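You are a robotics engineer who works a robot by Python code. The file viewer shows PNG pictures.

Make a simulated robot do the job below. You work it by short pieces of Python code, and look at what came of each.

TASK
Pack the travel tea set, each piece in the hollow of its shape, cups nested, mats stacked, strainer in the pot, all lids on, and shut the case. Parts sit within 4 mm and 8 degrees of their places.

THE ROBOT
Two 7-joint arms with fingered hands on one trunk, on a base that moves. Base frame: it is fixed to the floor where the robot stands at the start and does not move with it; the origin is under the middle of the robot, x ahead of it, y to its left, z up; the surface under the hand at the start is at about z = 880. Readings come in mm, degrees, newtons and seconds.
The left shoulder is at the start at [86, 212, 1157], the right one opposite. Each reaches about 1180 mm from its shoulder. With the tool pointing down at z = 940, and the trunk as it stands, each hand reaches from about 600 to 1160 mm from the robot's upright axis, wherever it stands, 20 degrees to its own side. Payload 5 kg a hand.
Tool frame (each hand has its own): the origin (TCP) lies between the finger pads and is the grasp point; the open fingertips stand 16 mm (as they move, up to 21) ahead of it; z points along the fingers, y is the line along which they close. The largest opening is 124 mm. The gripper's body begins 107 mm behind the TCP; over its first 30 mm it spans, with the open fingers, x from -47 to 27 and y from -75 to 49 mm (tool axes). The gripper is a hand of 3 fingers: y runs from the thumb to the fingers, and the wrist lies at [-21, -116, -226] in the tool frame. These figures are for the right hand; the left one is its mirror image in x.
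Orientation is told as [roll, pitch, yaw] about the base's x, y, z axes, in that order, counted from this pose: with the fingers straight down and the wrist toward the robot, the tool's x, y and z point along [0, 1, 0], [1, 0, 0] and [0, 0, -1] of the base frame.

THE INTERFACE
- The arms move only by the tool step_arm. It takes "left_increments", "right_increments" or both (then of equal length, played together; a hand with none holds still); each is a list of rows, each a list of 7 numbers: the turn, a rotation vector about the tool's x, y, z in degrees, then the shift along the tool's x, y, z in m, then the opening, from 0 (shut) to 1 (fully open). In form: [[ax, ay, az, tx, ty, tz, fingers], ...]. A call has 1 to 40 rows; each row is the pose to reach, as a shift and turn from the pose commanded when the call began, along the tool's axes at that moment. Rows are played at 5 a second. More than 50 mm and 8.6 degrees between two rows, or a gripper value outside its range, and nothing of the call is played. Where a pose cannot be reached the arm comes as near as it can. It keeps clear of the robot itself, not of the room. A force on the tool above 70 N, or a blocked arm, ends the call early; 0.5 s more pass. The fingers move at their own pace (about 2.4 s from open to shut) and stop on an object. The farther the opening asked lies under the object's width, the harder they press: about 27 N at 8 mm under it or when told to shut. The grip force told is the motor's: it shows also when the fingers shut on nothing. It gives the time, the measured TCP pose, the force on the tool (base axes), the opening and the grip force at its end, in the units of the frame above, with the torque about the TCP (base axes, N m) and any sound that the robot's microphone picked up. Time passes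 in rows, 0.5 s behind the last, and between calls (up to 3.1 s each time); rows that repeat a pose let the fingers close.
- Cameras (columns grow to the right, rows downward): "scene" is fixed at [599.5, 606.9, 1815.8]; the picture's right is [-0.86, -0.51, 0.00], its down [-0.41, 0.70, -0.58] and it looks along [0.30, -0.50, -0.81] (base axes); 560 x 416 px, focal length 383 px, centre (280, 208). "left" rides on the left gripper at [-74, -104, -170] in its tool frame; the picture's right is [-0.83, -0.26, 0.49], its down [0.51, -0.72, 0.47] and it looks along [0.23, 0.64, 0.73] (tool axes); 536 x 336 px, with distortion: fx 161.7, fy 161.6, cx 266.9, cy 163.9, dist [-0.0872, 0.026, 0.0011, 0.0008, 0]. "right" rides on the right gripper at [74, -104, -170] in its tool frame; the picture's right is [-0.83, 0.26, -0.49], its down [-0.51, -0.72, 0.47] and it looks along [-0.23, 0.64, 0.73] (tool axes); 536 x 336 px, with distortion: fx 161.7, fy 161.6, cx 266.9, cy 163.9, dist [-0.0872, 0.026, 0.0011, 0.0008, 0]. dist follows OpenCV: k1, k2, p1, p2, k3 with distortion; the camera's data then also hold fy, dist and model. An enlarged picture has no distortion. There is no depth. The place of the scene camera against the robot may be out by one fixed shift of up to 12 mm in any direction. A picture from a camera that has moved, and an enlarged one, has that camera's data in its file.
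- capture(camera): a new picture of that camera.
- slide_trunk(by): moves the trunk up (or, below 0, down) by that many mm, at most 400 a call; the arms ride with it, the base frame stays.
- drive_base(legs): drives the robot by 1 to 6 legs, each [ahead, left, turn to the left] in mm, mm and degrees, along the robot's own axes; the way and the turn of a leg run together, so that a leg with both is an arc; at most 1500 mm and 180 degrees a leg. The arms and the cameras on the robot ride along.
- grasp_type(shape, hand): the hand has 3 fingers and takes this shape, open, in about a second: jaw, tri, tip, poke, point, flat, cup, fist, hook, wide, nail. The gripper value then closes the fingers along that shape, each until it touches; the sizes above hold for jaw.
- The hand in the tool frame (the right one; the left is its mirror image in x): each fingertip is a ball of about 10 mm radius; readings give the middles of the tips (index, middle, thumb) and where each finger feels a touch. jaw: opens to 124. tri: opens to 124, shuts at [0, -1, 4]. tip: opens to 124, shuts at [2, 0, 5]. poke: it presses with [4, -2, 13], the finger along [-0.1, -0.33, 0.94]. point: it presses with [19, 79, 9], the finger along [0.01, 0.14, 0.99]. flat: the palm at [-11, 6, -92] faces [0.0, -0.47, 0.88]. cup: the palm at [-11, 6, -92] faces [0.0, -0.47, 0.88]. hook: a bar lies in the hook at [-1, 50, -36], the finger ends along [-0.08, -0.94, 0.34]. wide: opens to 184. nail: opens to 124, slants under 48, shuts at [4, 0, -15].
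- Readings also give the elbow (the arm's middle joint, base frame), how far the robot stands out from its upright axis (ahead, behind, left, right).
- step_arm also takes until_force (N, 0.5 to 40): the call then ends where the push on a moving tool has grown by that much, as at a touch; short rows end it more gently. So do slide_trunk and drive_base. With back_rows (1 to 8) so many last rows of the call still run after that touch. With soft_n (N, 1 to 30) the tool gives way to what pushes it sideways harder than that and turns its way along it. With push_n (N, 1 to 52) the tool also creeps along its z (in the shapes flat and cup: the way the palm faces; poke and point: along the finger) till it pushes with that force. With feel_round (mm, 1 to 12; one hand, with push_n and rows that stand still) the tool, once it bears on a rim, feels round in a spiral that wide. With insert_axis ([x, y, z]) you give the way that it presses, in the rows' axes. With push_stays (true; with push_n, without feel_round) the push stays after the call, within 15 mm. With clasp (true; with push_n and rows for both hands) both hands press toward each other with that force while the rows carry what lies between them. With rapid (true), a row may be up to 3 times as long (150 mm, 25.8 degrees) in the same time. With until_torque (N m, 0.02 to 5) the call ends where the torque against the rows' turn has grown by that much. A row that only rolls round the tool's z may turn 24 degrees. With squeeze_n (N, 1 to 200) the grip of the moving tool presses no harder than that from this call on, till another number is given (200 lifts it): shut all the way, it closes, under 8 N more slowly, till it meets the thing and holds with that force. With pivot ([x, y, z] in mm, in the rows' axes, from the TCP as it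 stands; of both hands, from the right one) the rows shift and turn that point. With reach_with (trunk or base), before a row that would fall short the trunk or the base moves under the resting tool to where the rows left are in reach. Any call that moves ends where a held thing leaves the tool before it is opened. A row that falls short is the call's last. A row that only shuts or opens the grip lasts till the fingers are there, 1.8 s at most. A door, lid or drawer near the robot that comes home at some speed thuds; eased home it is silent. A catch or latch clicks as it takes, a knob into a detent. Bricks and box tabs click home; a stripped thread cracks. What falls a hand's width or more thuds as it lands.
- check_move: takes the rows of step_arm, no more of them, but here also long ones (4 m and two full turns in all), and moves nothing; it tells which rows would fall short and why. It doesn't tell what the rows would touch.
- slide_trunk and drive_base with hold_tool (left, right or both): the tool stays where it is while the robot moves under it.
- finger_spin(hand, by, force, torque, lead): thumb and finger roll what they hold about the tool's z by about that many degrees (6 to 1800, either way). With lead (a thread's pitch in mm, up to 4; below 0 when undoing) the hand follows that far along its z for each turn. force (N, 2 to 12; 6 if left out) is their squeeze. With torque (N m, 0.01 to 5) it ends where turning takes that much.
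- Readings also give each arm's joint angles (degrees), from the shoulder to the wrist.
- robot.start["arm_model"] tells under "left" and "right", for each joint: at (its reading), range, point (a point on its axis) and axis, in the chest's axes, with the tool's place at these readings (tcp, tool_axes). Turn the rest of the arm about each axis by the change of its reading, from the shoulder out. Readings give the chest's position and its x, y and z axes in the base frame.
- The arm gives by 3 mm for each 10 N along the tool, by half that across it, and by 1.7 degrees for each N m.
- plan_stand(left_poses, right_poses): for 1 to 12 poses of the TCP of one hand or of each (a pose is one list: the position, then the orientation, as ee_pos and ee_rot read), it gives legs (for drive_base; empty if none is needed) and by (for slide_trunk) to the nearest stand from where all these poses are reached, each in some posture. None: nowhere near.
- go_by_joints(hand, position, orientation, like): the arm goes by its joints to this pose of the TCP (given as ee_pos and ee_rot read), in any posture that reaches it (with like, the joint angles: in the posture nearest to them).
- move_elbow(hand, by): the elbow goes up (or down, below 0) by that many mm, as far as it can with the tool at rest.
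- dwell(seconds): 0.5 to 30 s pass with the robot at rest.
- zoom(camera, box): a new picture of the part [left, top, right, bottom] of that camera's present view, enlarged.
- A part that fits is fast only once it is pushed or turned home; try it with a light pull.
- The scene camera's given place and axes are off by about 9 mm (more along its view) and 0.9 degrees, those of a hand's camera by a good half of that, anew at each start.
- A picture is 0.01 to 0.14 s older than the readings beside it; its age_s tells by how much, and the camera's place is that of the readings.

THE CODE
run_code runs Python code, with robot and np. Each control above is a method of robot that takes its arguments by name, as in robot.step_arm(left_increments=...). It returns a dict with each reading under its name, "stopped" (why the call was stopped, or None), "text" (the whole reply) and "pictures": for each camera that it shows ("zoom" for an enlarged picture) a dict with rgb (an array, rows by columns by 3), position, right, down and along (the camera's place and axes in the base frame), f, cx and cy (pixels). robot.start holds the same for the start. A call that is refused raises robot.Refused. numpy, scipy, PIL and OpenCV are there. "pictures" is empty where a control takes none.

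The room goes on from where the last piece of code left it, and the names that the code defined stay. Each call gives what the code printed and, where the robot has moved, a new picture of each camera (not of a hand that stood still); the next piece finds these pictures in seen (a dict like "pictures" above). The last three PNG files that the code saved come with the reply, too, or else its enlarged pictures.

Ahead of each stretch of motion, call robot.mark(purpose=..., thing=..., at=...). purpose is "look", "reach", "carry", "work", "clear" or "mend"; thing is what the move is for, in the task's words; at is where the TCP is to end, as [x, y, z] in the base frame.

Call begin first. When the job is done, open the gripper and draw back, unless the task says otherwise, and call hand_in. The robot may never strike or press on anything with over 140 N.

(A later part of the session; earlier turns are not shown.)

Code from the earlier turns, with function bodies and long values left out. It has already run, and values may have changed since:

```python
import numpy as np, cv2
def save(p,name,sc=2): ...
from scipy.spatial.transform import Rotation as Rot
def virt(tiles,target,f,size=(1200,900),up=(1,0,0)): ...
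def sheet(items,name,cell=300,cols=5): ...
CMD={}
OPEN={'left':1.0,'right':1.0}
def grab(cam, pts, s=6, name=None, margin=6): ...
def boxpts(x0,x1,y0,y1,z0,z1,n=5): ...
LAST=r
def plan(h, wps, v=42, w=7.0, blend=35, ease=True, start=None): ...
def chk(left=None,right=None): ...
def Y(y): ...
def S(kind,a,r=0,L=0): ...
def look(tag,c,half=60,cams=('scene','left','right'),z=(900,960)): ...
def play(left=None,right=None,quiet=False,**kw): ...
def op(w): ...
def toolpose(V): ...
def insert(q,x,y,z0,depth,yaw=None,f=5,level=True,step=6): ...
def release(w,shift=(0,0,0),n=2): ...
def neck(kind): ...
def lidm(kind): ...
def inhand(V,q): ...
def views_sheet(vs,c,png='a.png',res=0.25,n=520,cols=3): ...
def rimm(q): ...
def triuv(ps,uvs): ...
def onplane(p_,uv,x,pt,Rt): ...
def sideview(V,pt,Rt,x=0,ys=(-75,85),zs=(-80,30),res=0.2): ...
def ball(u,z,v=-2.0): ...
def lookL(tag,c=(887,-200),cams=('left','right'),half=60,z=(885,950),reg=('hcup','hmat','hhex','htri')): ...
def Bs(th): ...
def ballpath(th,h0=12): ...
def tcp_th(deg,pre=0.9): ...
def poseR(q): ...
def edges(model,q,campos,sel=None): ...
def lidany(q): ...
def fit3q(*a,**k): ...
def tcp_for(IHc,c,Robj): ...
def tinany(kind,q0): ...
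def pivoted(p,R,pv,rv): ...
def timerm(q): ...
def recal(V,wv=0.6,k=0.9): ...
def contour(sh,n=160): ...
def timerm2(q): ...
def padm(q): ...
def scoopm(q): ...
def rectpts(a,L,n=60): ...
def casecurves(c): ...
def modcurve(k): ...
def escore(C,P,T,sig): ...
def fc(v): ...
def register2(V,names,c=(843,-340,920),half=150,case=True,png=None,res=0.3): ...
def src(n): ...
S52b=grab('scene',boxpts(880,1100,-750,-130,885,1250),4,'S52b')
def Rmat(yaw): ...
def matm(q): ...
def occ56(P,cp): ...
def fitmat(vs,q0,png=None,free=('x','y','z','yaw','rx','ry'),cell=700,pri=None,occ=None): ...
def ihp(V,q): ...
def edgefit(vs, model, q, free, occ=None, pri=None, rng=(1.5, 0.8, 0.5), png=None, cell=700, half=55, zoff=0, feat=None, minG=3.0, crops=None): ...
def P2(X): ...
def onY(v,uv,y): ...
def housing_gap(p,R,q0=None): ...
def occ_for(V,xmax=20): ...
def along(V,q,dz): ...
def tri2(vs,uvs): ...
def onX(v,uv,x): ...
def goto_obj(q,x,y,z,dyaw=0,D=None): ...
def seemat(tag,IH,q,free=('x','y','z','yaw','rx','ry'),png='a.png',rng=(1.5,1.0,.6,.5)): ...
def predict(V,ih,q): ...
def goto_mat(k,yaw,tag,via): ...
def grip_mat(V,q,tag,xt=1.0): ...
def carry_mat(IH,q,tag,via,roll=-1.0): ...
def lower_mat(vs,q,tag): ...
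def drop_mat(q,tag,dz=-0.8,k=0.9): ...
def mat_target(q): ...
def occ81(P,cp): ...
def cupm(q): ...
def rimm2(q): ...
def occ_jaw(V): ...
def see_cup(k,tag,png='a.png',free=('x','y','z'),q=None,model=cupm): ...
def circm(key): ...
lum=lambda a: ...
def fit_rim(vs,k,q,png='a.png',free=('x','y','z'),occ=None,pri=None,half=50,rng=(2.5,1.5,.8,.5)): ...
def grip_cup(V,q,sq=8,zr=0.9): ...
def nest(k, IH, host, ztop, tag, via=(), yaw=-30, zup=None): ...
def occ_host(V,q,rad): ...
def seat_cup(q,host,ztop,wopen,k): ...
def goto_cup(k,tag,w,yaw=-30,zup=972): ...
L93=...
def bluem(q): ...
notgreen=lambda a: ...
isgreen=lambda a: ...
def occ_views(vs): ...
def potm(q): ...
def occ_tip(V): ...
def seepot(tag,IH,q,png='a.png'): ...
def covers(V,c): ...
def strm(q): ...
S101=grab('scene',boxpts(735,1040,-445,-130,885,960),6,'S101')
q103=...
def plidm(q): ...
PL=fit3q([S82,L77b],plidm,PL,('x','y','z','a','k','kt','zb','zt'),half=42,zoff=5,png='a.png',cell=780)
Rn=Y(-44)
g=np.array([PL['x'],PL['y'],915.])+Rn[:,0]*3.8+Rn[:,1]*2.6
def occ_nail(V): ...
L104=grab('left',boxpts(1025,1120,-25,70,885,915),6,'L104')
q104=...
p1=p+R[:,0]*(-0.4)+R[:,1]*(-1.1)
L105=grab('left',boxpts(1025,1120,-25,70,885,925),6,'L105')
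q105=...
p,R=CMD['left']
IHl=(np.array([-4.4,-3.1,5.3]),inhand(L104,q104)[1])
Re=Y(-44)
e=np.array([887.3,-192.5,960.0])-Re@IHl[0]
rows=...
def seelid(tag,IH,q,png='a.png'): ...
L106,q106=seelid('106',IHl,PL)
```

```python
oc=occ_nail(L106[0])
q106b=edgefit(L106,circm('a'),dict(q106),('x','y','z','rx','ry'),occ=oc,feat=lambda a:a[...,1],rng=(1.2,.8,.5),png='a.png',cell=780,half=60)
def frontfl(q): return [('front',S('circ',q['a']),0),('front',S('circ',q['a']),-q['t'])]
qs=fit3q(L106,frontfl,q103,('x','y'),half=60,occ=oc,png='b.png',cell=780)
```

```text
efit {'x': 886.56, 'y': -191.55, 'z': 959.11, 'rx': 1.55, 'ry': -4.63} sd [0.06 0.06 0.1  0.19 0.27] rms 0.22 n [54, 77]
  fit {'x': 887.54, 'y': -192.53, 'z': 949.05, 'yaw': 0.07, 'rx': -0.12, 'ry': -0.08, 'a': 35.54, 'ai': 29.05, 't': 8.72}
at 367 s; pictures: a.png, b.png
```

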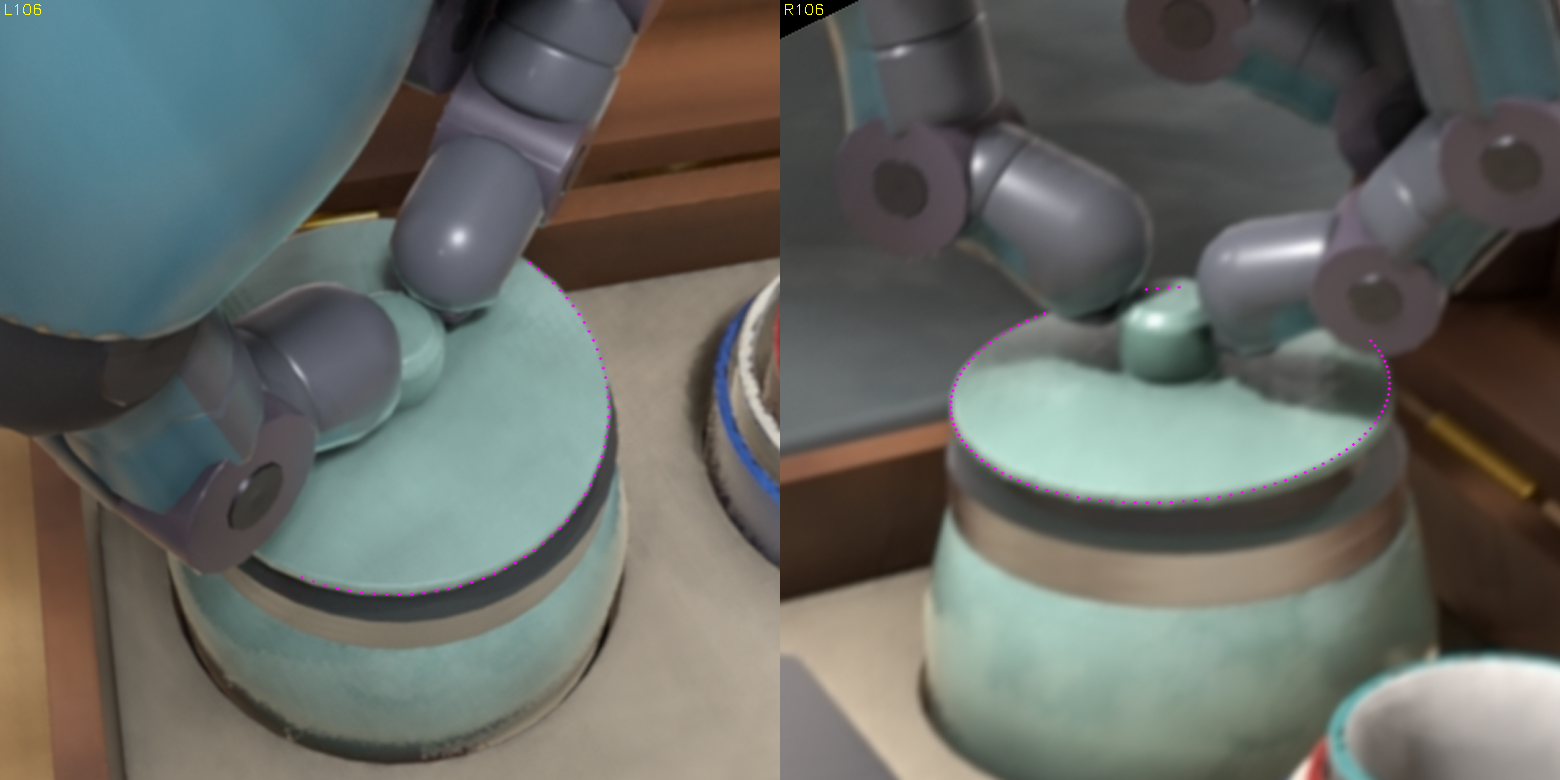

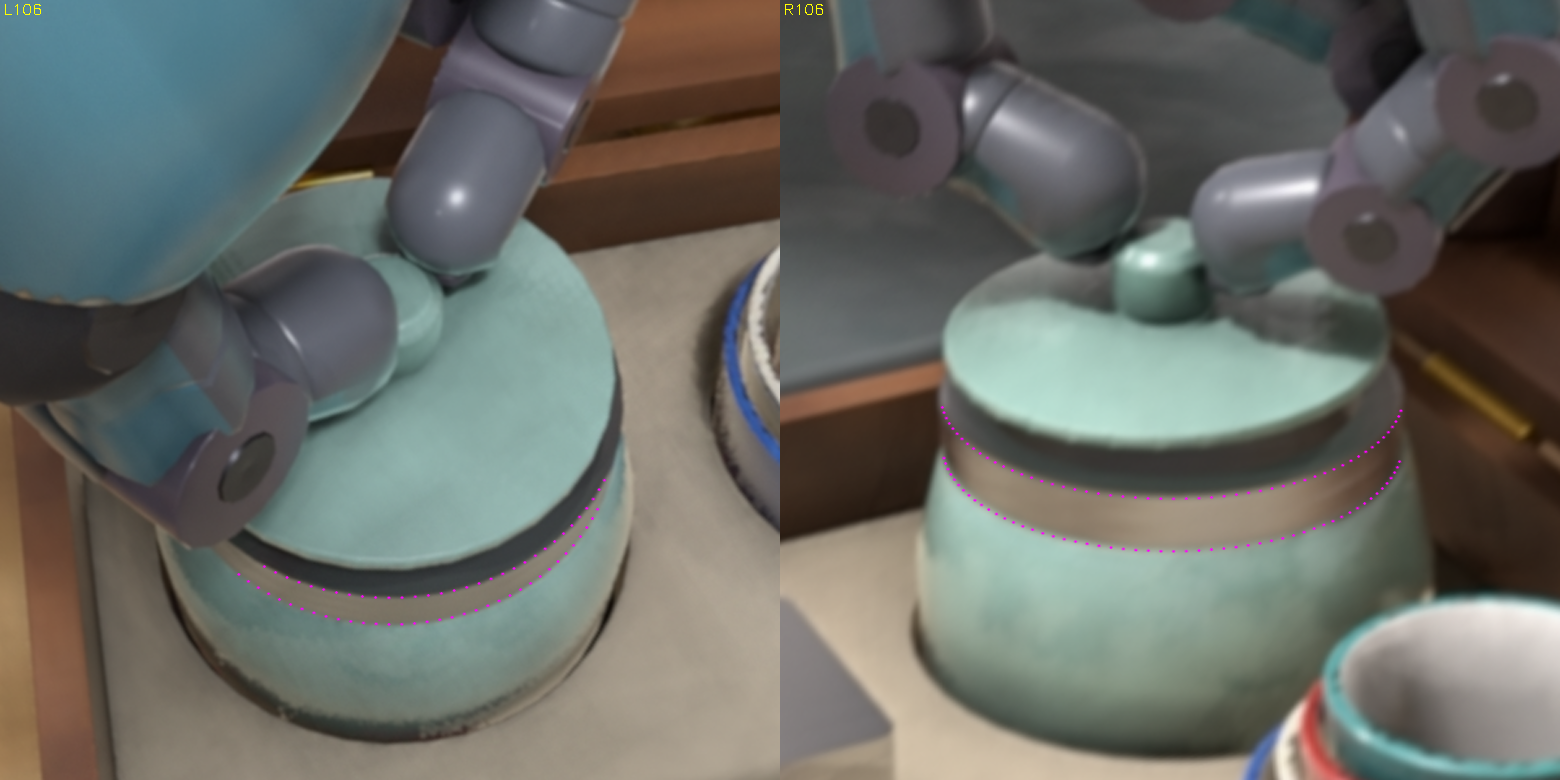

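```python
D=Rot.from_euler('xy',[-q106b['rx']*0.85,-q106b['ry']*0.85],degrees=True).as_matrix()
p1,R1_=goto_obj(q106b,887.5,-192.5,957.5,D=D)
rows=[(p1,R1_,0.0),(p1-[0,0,1],R1_,0.0)]+[(p1-[0,0,z],R1_,0.0) for z in(3,5,6.5,8,9.5,11)]
r=play(rows,until_force=4.0);print('went down',p1[2]-CMD['left'][0][2])
L107,q107=seelid('107',inhand(L106[0],q106b),q106b)
```

```text
t 369.2 stopped: stopped in row 8 (left hand): the force on the tool changed by as much as was asked; the commanded pose now lies on the row's line, as far along as the tool got
  ee_pos [894.4, -192.4, 958.3];  ee_rot [-4.0, 2.0, -43.9];  ft_force [0.0, -0.4, 0.5];  wrist_torque [-0.02, -0.03, -0.02];  gripper_width 5.5;  grasp_force 8.1;  fingertips [[-6.0, 11.0, -14.1], [12.8, -1.6, -71.3], [-3.2, -17.7, -16.2]];  touch [[-3.4, 5.5, -6.6], None, [-3.4, -11.2, -6.7]];  joint angles [142.2, 27.5, -111.7, 97.5, 92.8, -42.4, 29.2];  elbow [629.3, 284.4, 1284.6];
  cmd [ 893.93 -192.29  958.3 ] [ -3.68   1.91 -44.02] meas-cmd [ 0.47 -0.11  0.  ]
went down 4.963568160848126
L107 reg2 [-0.   -0.24  0.31  0.01  0.    0.01]
R107 reg2 [ 0.21  0.68  0.82 -0.05  0.03 -0.03]
  predicted [ 887.95 -193.87  952.03] [ 0.02 -0.73  0.24]
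  efit {'x': 889.15, 'y': -193.83, 'z': 951.22} sd [0.06 0.05 0.05] rms 0.33 n [54, 95]
  efit {'x': 889.02, 'y': -193.79, 'z': 951.64, 'rx': 0.88, 'ry': -0.93} sd [0.06 0.05 0.08 0.12 0.21] rms 0.17 n [54, 84]
  in hand [-3.86 -1.95  7.1 ] [-177.86    4.98   45.86]
at 369 s; pictures: scene, left, a.png
```

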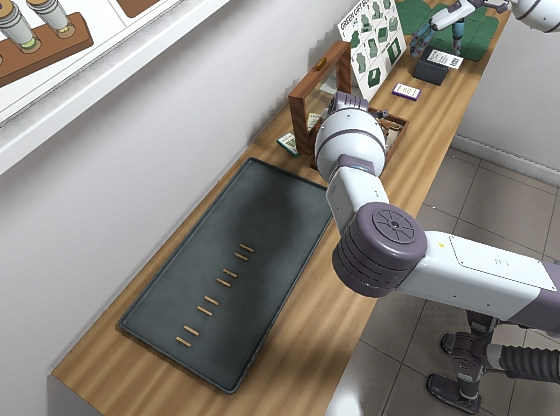

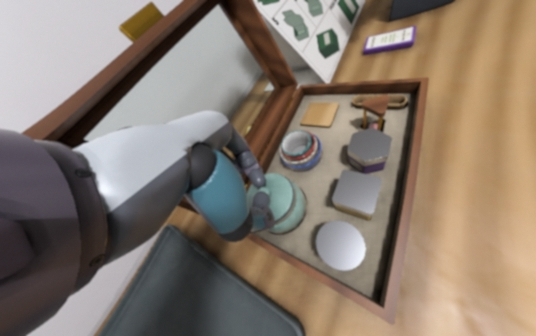

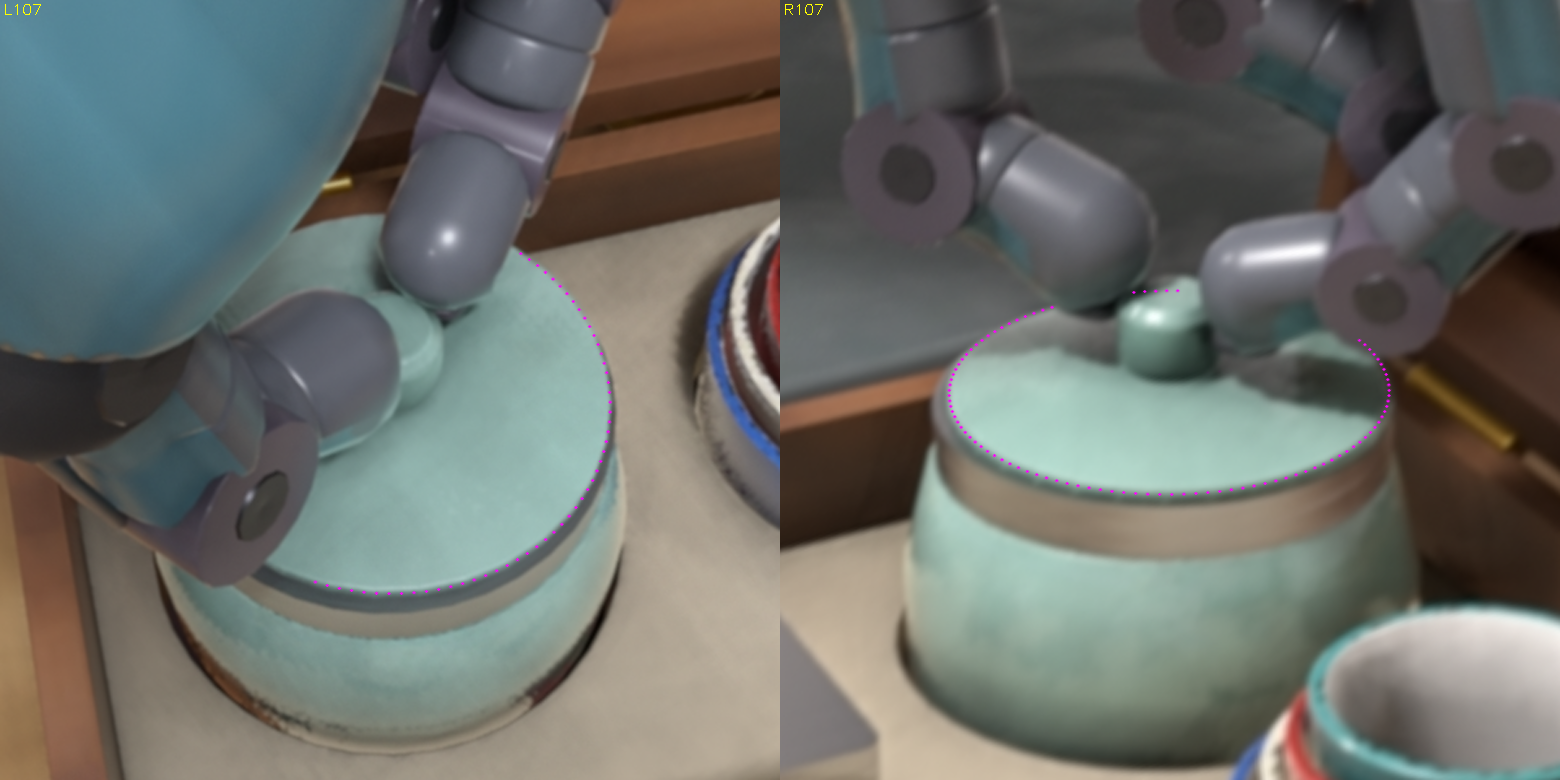

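```python
oc=occ_nail(L107[0])
qs2=fit3q(L107,frontfl,q103,('x','y'),half=60,occ=oc,png='b.png',cell=780)
c=np.array([888,-193,950.]);V=L107[1]
save(virt(V.T(),c,np.linalg.norm(V.pose()[0]-c)/0.07,(1300,700),up=(0,0,1))['rgb'],'a.png',1)
```

```text
fit {'x': 888.69, 'y': -192.8, 'z': 949.05, 'yaw': 0.07, 'rx': -0.12, 'ry': -0.08, 'a': 35.54, 'ai': 29.05, 't': 8.72}
at 369 s; pictures: b.png, a.png
```

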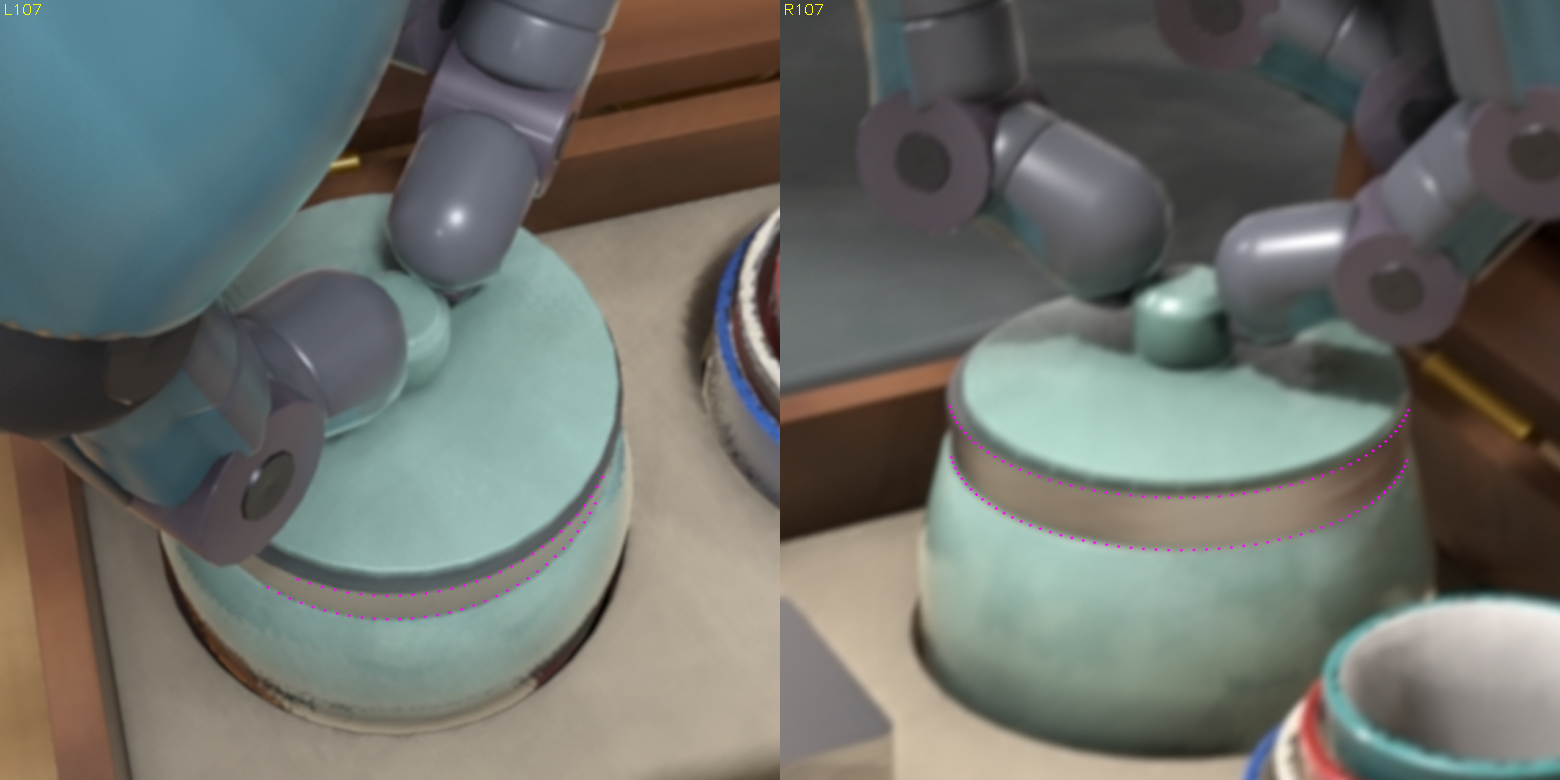

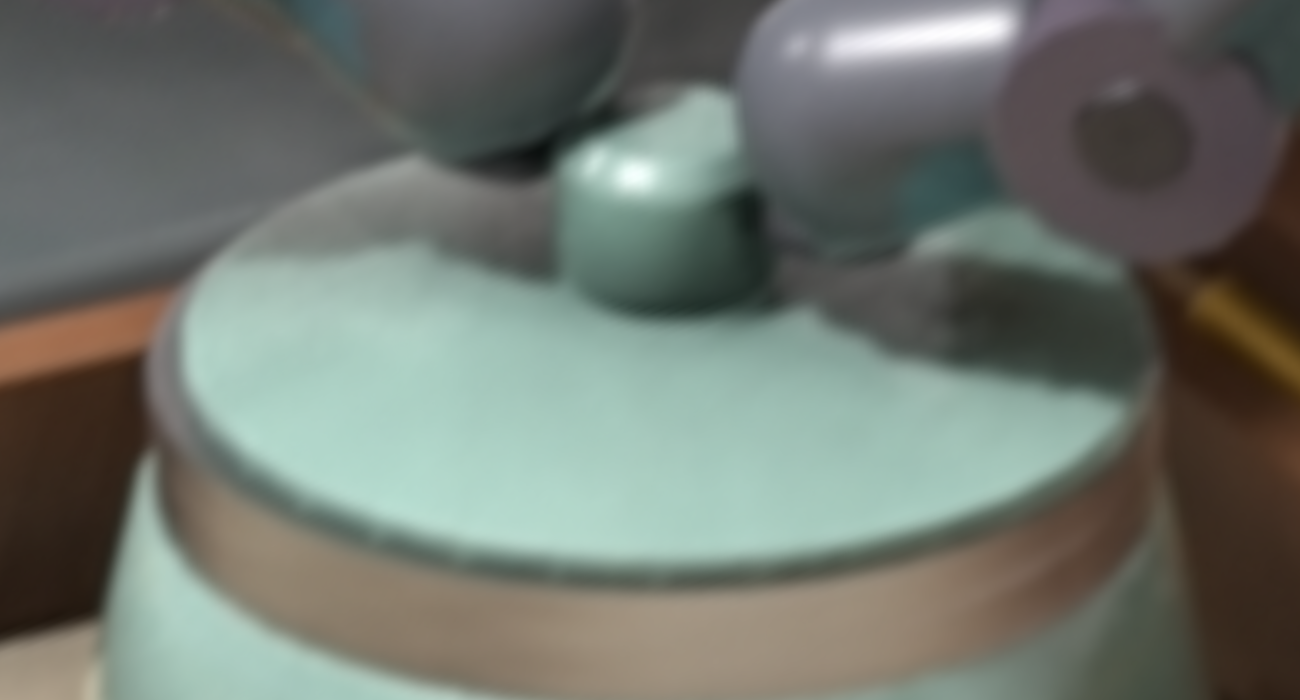

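```python
p,R=CMD['left'];p1=p+[-1.3,0.9,0]
robot.mark(purpose='work',thing='pot lid',at=list(map(float,p1-[0,0,3])))
r=play([(p1,R,0.0),(p1-[0,0,1.5],R,0.0),(p1-[0,0,4],R,0.0),(p1-[0,0,5.5],R,0.0),(p1-[0,0,5.5],R,0.0)])
robot.mark(purpose='clear',thing='pot lid',at=list(map(float,p1+[0,0,3])))
r=play([(p1-[0,0,1],R,0.0),(p1-[0,0,1],R,op(22)),(p1+[0,0,3],R,op(22))],squeeze_n=200)
L108,q108=seelid('108',(np.array([-3.9,-2,10.5]),inhand(L107[0],q107)[1]),q107)
qs3=fit3q(L108,frontfl,q103,('x','y'),half=60,occ=occ_nail(L108[0]))
```

```text
t 370.3 stopped: None
  ee_pos [892.3, -192.7, 957.2];  ee_rot [-4.1, 1.9, -44.0];  ft_force [0.3, 0.0, 7.0];  wrist_torque [-0.03, 0.02, -0.03];  gripper_width 6.3;  grasp_force 8.4;  fingertips [[-6.0, 11.0, -14.1], [12.8, -1.6, -71.3], [-2.2, -17.7, -15.0]];  touch [[-4.1, 4.8, -6.3], None, [-2.9, -11.4, -6.0]];  joint angles [142.0, 27.6, -111.7, 97.7, 92.4, -42.3, 29.4];  elbow [629.6, 285.0, 1281.2];
  cmd [ 892.63 -191.39  952.8 ] [ -3.68   1.91 -44.02] meas-cmd [-0.33 -1.31  4.4 ]
t 372.2 stopped: None
  ee_pos [892.3, -192.3, 959.1];  ee_rot [-4.0, 2.1, -44.0];  ft_force [-0.5, 0.5, -0.9];  wrist_torque [0.01, -0.04, 0.0];  gripper_width 23.7;  grasp_force 0.0;  fingertips [[-5.0, 22.2, -13.8], [12.8, -5.1, -56.4], [-3.3, -23.0, -16.3]];  touch None;  joint angles [142.2, 27.7, -111.4, 97.8, 92.7, -42.8, 29.2];  elbow [625.0, 284.1, 1283.8];
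  cmd [ 892.63 -191.39  961.3 ] [ -3.68   1.91 -44.02] meas-cmd [-0.33 -0.91 -2.2 ]
L108 reg2 [-1.13 -0.05 -0.77  0.    0.01  0.06]
R108 reg2 [ 0.16  0.74  0.62 -0.06  0.04 -0.02]
  predicted [ 887.31 -193.05  950.65] [ 0.93 -0.88  0.29]
  efit {'x': 887.35, 'y': -192.99, 'z': 951.55} sd [0.05 0.05 0.06] rms 0.27 n [55, 104]
  efit {'x': 887.32, 'y': -192.96, 'z': 951.48, 'rx': 0.54, 'ry': -0.95} sd [0.06 0.05 0.05 0.09 0.16] rms 0.16 n [55, 95]
  in hand [-3.88 -2.08  9.67] [-178.25    5.04   45.86]
  fit {'x': 888.18, 'y': -192.9, 'z': 949.05, 'yaw': 0.07, 'rx': -0.12, 'ry': -0.08, 'a': 35.54, 'ai': 29.05, 't': 8.72}
at 372 s; pictures: scene, left, a.png
```

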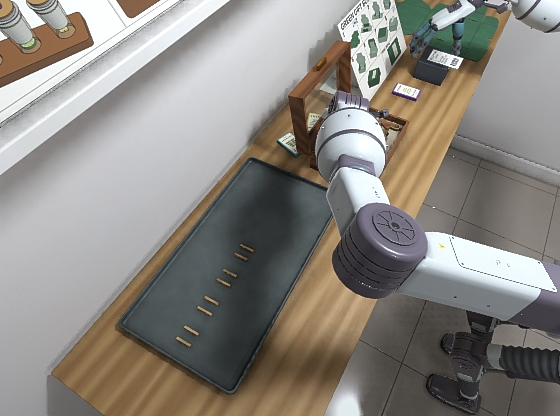

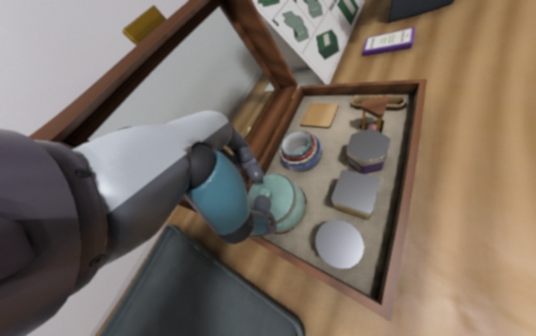

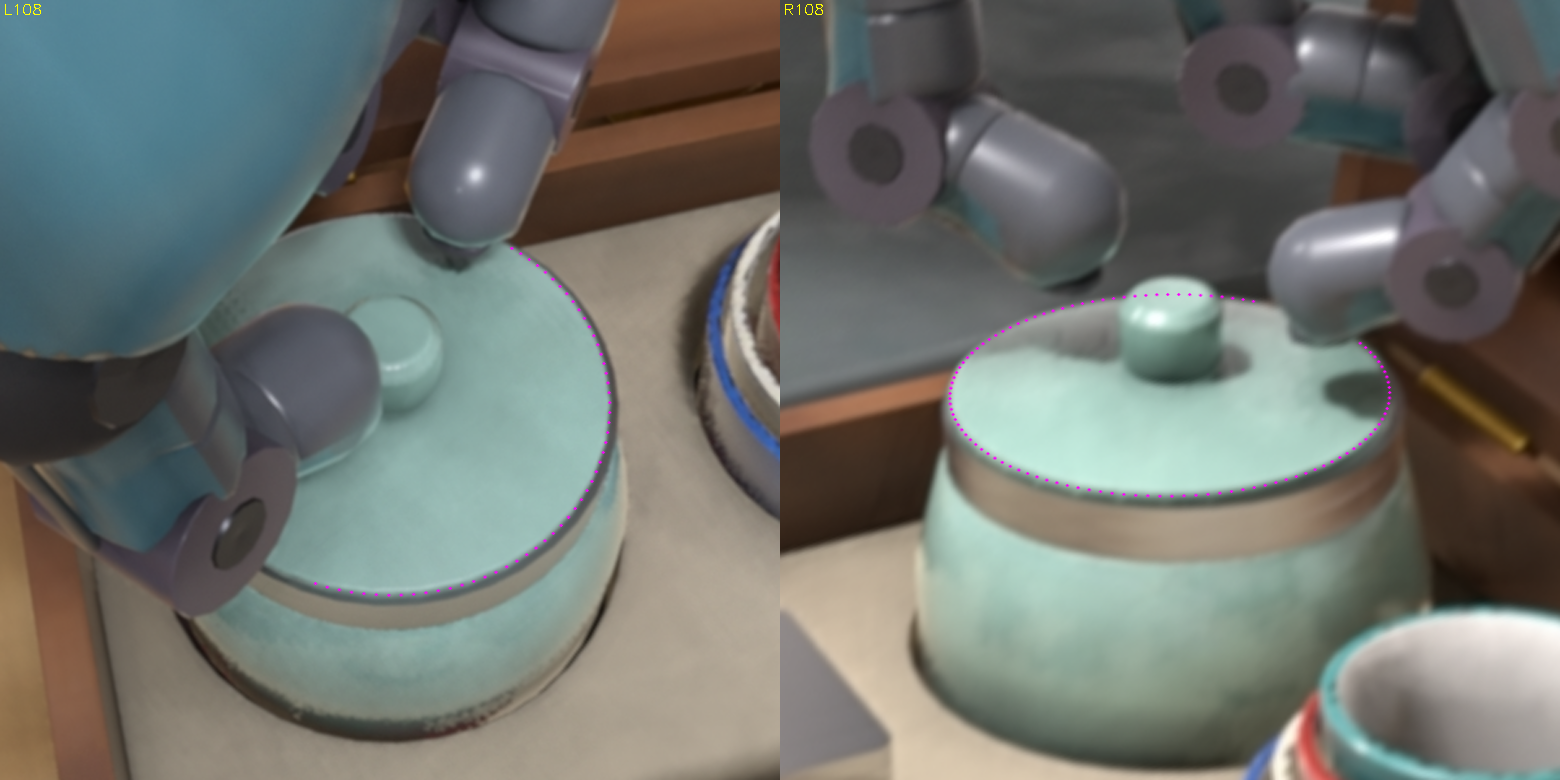

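```python
L109=grab('left',boxpts(940,1040,-445,-130,925,1155),4,'L109');L109.d=L108[0].d.copy()
R109=grab('right',boxpts(940,1040,-445,-130,925,1155),4,'R109');R109.d=L108[1].d.copy()
tabc=np.array([1008,-287,1140.])
vs_=[S52b,L109,R109]
PT=[virt(V.T(),tabc,np.linalg.norm(V.pose()[0]-tabc)/0.16,(520,520),up=(0,0,1)) for V in vs_]
sheet([(V.name,v['rgb']) for V,v in zip(vs_,PT)],'a.png',520,3)
hc=np.array([950,-213,931.]);hc2=np.array([951,-362,931.])
PH=[virt(V.T(),c,np.linalg.norm(V.pose()[0]-c)/0.12,(520,520),up=(0,0,1)) for c in(hc,hc2) for V in (S101,L93[1],L93[0])]
sheet([(str(i),v['rgb']) for i,v in enumerate(PH)],'b.png',520,3)
```

```text
at 372 s; pictures: a.png, b.png
```

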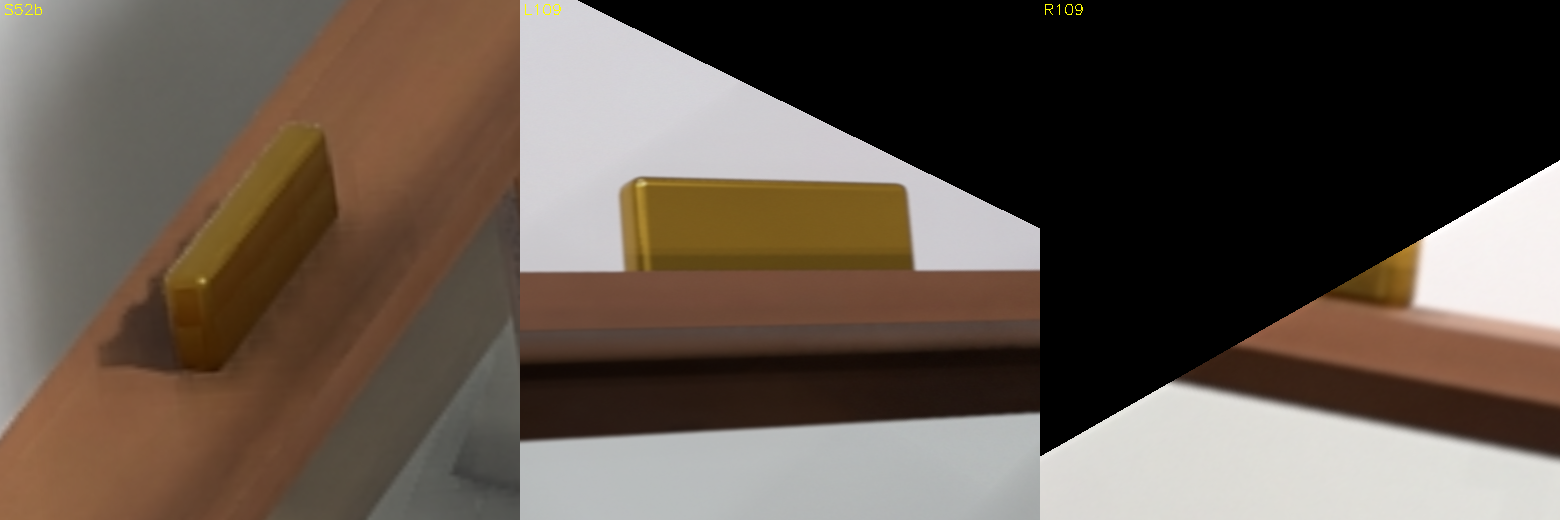

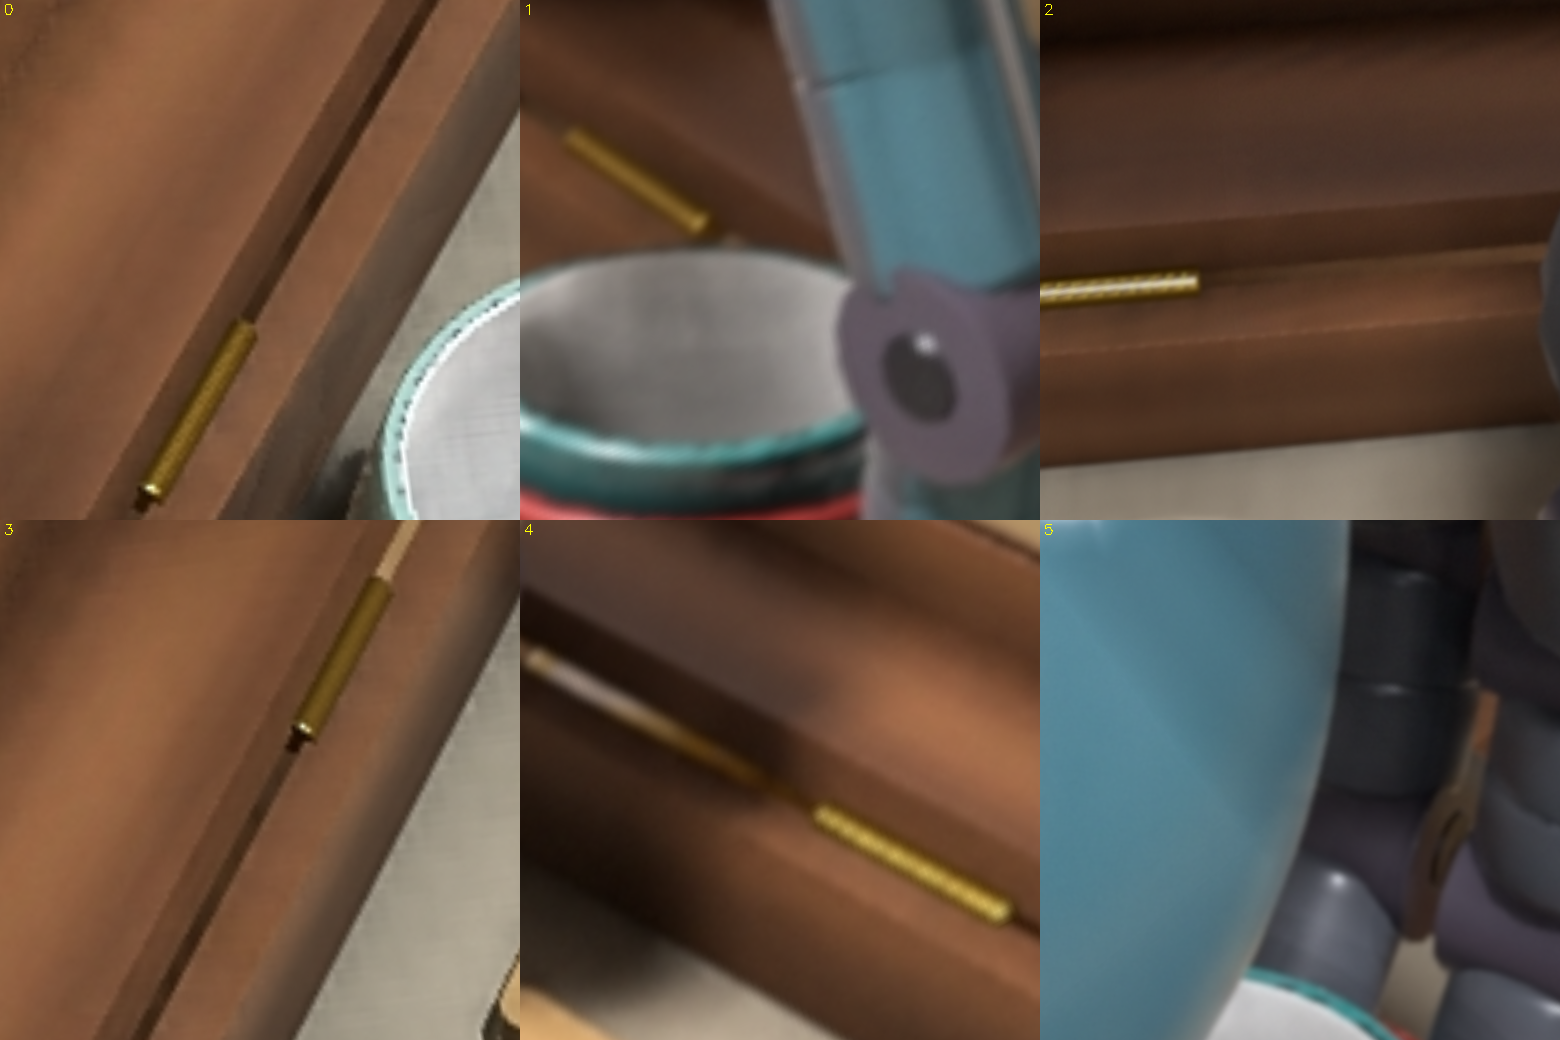

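```python
print(type(PT),len(PT),type(PH),len(PH))
print([type(x) for x in PT])
try:
    sheet([(str(i),(p if isinstance(p,dict) else p[1])['rgb']) for i,p in enumerate(PT)],'a.png',520,3)
    sheet([(str(i),(p if isinstance(p,dict) else p[1])['rgb']) for i,p in enumerate(PH)],'b.png',520,3)
except Exception as e: print(e)
p=robot.capture(camera='scene')['pictures']['scene'];save(p,'c.png',2)
print(LAST['text'][:2500])
```

```text
<class 'list'> 3 <class 'list'> 6
[<class 'dict'>, <class 'dict'>, <class 'dict'>]
time: 372.2
left_ee_pos: [892.3, -192.3, 959.1]
left_ee_rot: [-4.0, 2.1, -44.0]
left_ft_force: [-0.5, 0.5, -0.9]
left_wrist_torque: [0.01, -0.04, 0.0]
left_gripper_width: 23.7
left_grasp_force: 0.0
left_shape: nail
left_fingertips: [[-5.0, 22.2, -13.8], [12.8, -5.1, -56.4], [-3.3, -23.0, -16.3]]
left_joint angles: [142.2, 27.7, -111.4, 97.8, 92.7, -42.8, 29.2]
left_elbow: [625.0, 284.1, 1283.8]
right_ee_pos: [767.7, -683.3, 1040.5]
right_ee_rot: [0.0, 0.2, 31.9]
right_ft_force: [0.7, -0.6, -0.2]
right_wrist_torque: [0.06, -0.02, 0.01]
right_gripper_width: 123.5
right_grasp_force: 0.0
right_shape: jaw
right_fingertips: [[9.2, 71.1, 4.5], [-15.7, 72.0, 5.2], [0.2, -71.9, 2.0]]
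right_joint angles: [95.6, 88.2, -47.9, 99.2, 104.8, -70.3, -21.6]
right_elbow: [253.8, -809.8, 1153.6]
left joints allow a turn about the tool's z of: [170.0, -180.0]
trunk travel left (down, up): [-343.0, 220.0]
robot x, y, heading: [121.2, -118.6, 0.0]
stands out: [837.0, 286.0, 492.0, 780.0]
chest position: [192.0, -118.8, 1161.7]
chest axes: [[0.8396, 0.0, -0.5432], [0.0, 1.0, 0.0], [0.5432, 0.0, 0.8396]]
at 372 s; pictures: a.png, b.png, c.png
```

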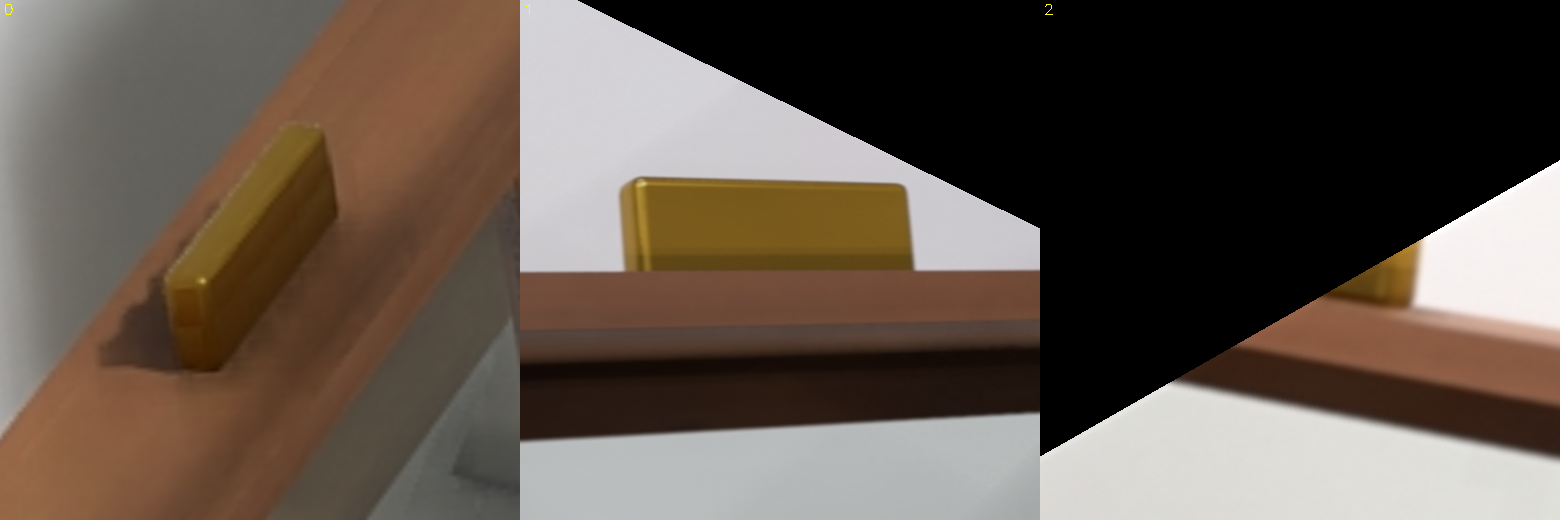

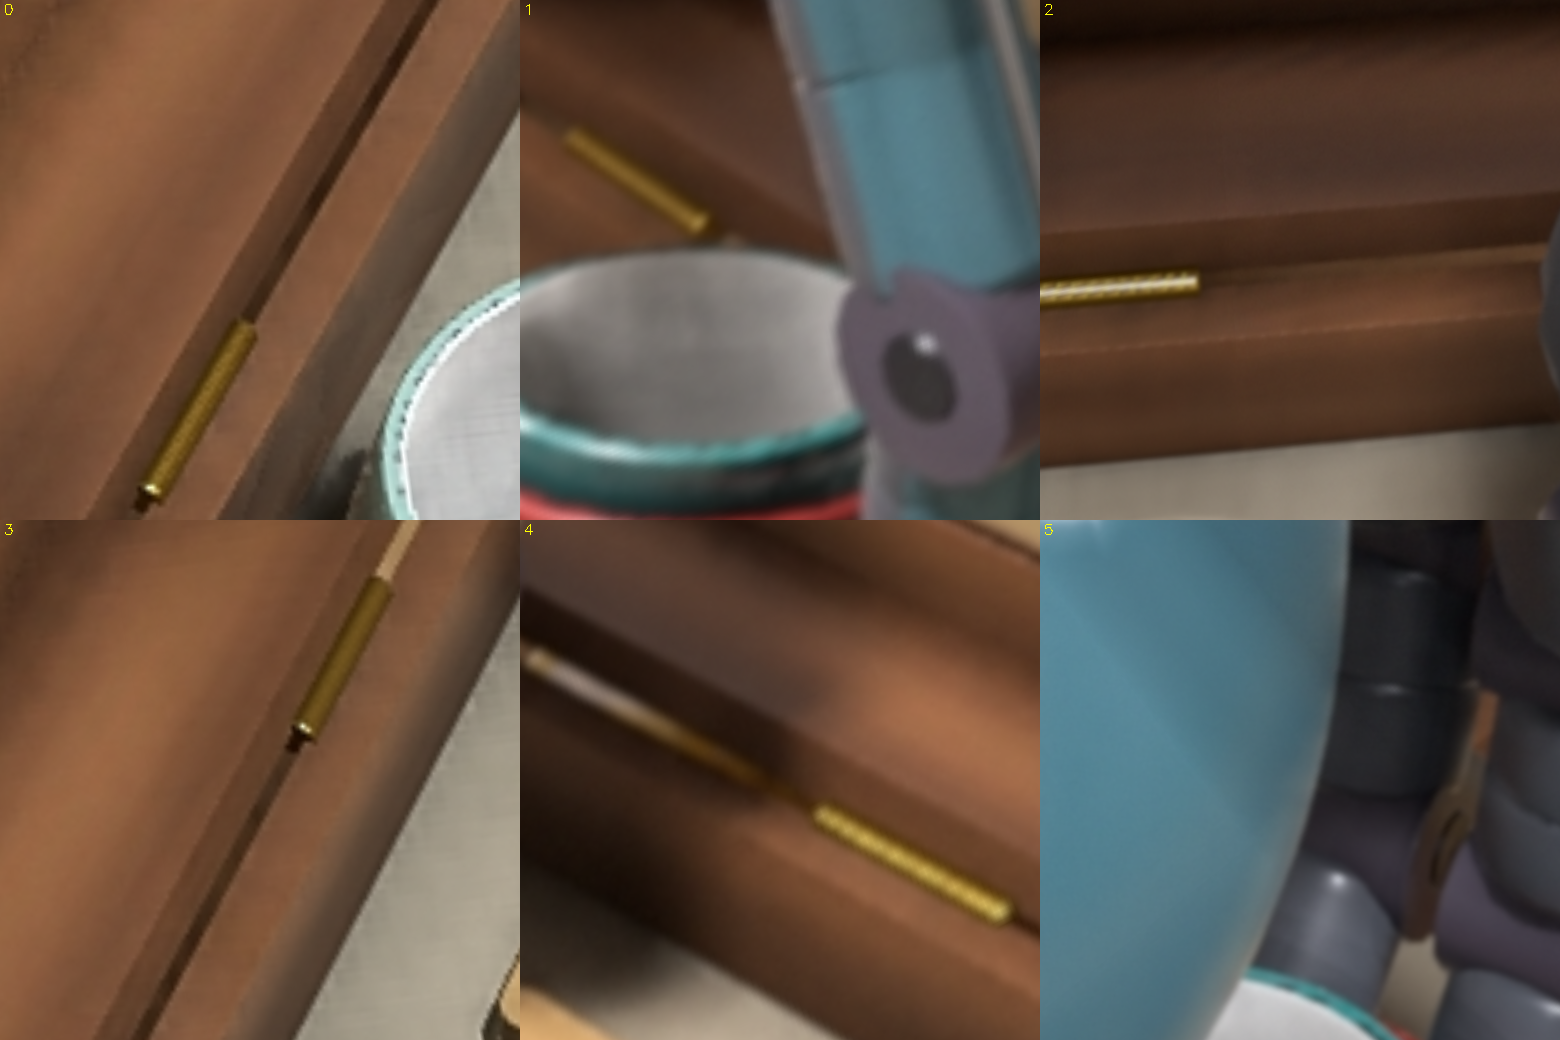

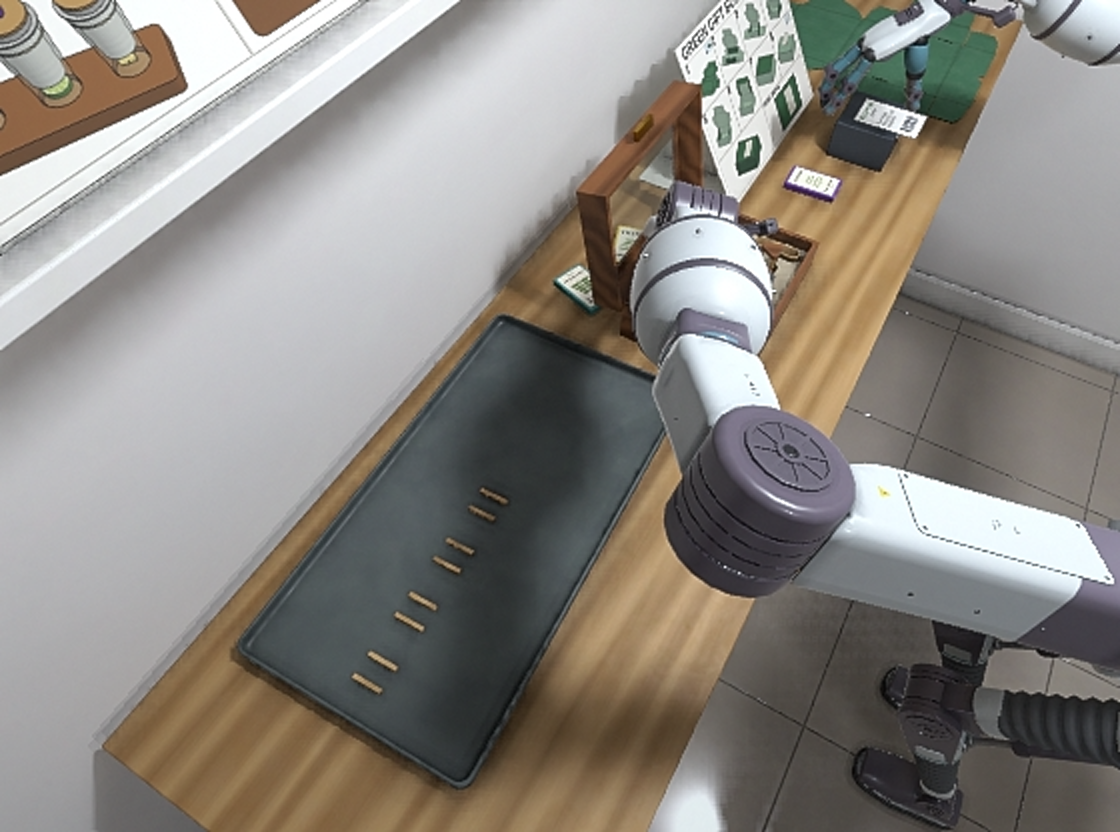

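```python
print(tri2([PH[0],PH[1]],[(148,496),(51,134)]))
print(tri2([PH[0],PH[1],PH[2]],[(247,327),(184,224),(158,282)]))
print(tri2([PH[3],PH[4]],[(303,216),(299,294)]))
print(tri2([PH[3],PH[4]],[(382,63),(486,392)]))
# tab
print('tab near top front',tri2([PT[0],PT[1]],[(208,281),(120,180)]))
print('tab far top front',tri2([PT[0],PT[1]],[(326,127),(386,184)]))
for p in PT: print(p['position'],p['f'])
```

```text
(array([ 946.65, -170.91,  931.69]), [np.float64(0.39059507432954693), np.float64(0.3648346471346266)])
(array([ 946.86, -200.88,  931.83]), [np.float64(2.1245271583178194), np.float64(1.9461268231698867), np.float64(2.895134897978206)])
(array([ 948.67, -370.96,  931.42]), [np.float64(0.06582591181667027), np.float64(0.06696717957570587)])
(array([ 948.94, -400.92,  931.98]), [np.float64(0.025674809225652264), np.float64(0.027469463906680362)])
tab near top front (array([1005.74, -261.88, 1152.2 ]), [np.float64(0.6340745889514751), np.float64(0.6542602428876633)])
tab far top front (array([1006.33, -309.58, 1152.49]), [np.float64(0.8610668260489169), np.float64(0.8421265859933275)])
[ 607.17  609.75 1810.35] 7432.507212175597
[ 775.14 -164.05 1140.06] 1645.810876845262
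[ 636.27 -680.68 1223.  ] 3423.614531467406
at 372 s; pictures: none, as the robot has not moved
```

```python
H0=np.array([947.8,-285.9,931.6])
for nm,uv in [('top front',(209,281)),('top back',(166,283)),('base front',(219,370)),('base back',(177,366))]:
    X=onY(PT[0],uv,-261.2);d=X-H0;print(nm,X,np.hypot(d[0],d[2]),np.degrees(np.arctan2(d[2],-d[0])))
for a in (100,102,104,105):
    u=np.array([-np.cos(np.radians(a)),0,np.sin(np.radians(a))]);n=np.array([np.sin(np.radians(a)),0,np.cos(np.radians(a))])
    print(a,[(round((X-H0)@u,1),round((X-H0)@n,1)) for X in [np.array([985,0,1136.5]),np.array([1030,0,1129]),np.array([1006,0,1152.3])]])
save(PT[0],'a.png',2)
```

```text
top front [1005.2  -261.2  1152.88] 228.60469679106268 104.5414020918604
top back [1012.61 -261.2  1150.42] 228.22034862519473 106.49853966540202
base front [1003.54 -261.2  1136.35] 212.1990385131413 105.22876687257401
base back [1010.82 -261.2  1135.03] 212.96520403471823 107.2130926182857
100 [(np.float64(208.2), np.float64(1.1)), (np.float64(208.7), np.float64(46.7)), (np.float64(227.5), np.float64(19.0))]
102 [(np.float64(208.2), np.float64(-6.2)), (np.float64(210.2), np.float64(39.4)), (np.float64(228.0), np.float64(11.0))]
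104 [(np.float64(207.8), np.float64(-13.5)), (np.float64(211.4), np.float64(32.0)), (np.float64(228.2), np.float64(3.1))]
105 [(np.float64(207.5), np.float64(-17.1)), (np.float64(211.9), np.float64(28.3)), (np.float64(228.2), np.float64(-0.9))]
at 372 s; pictures: a.png
```

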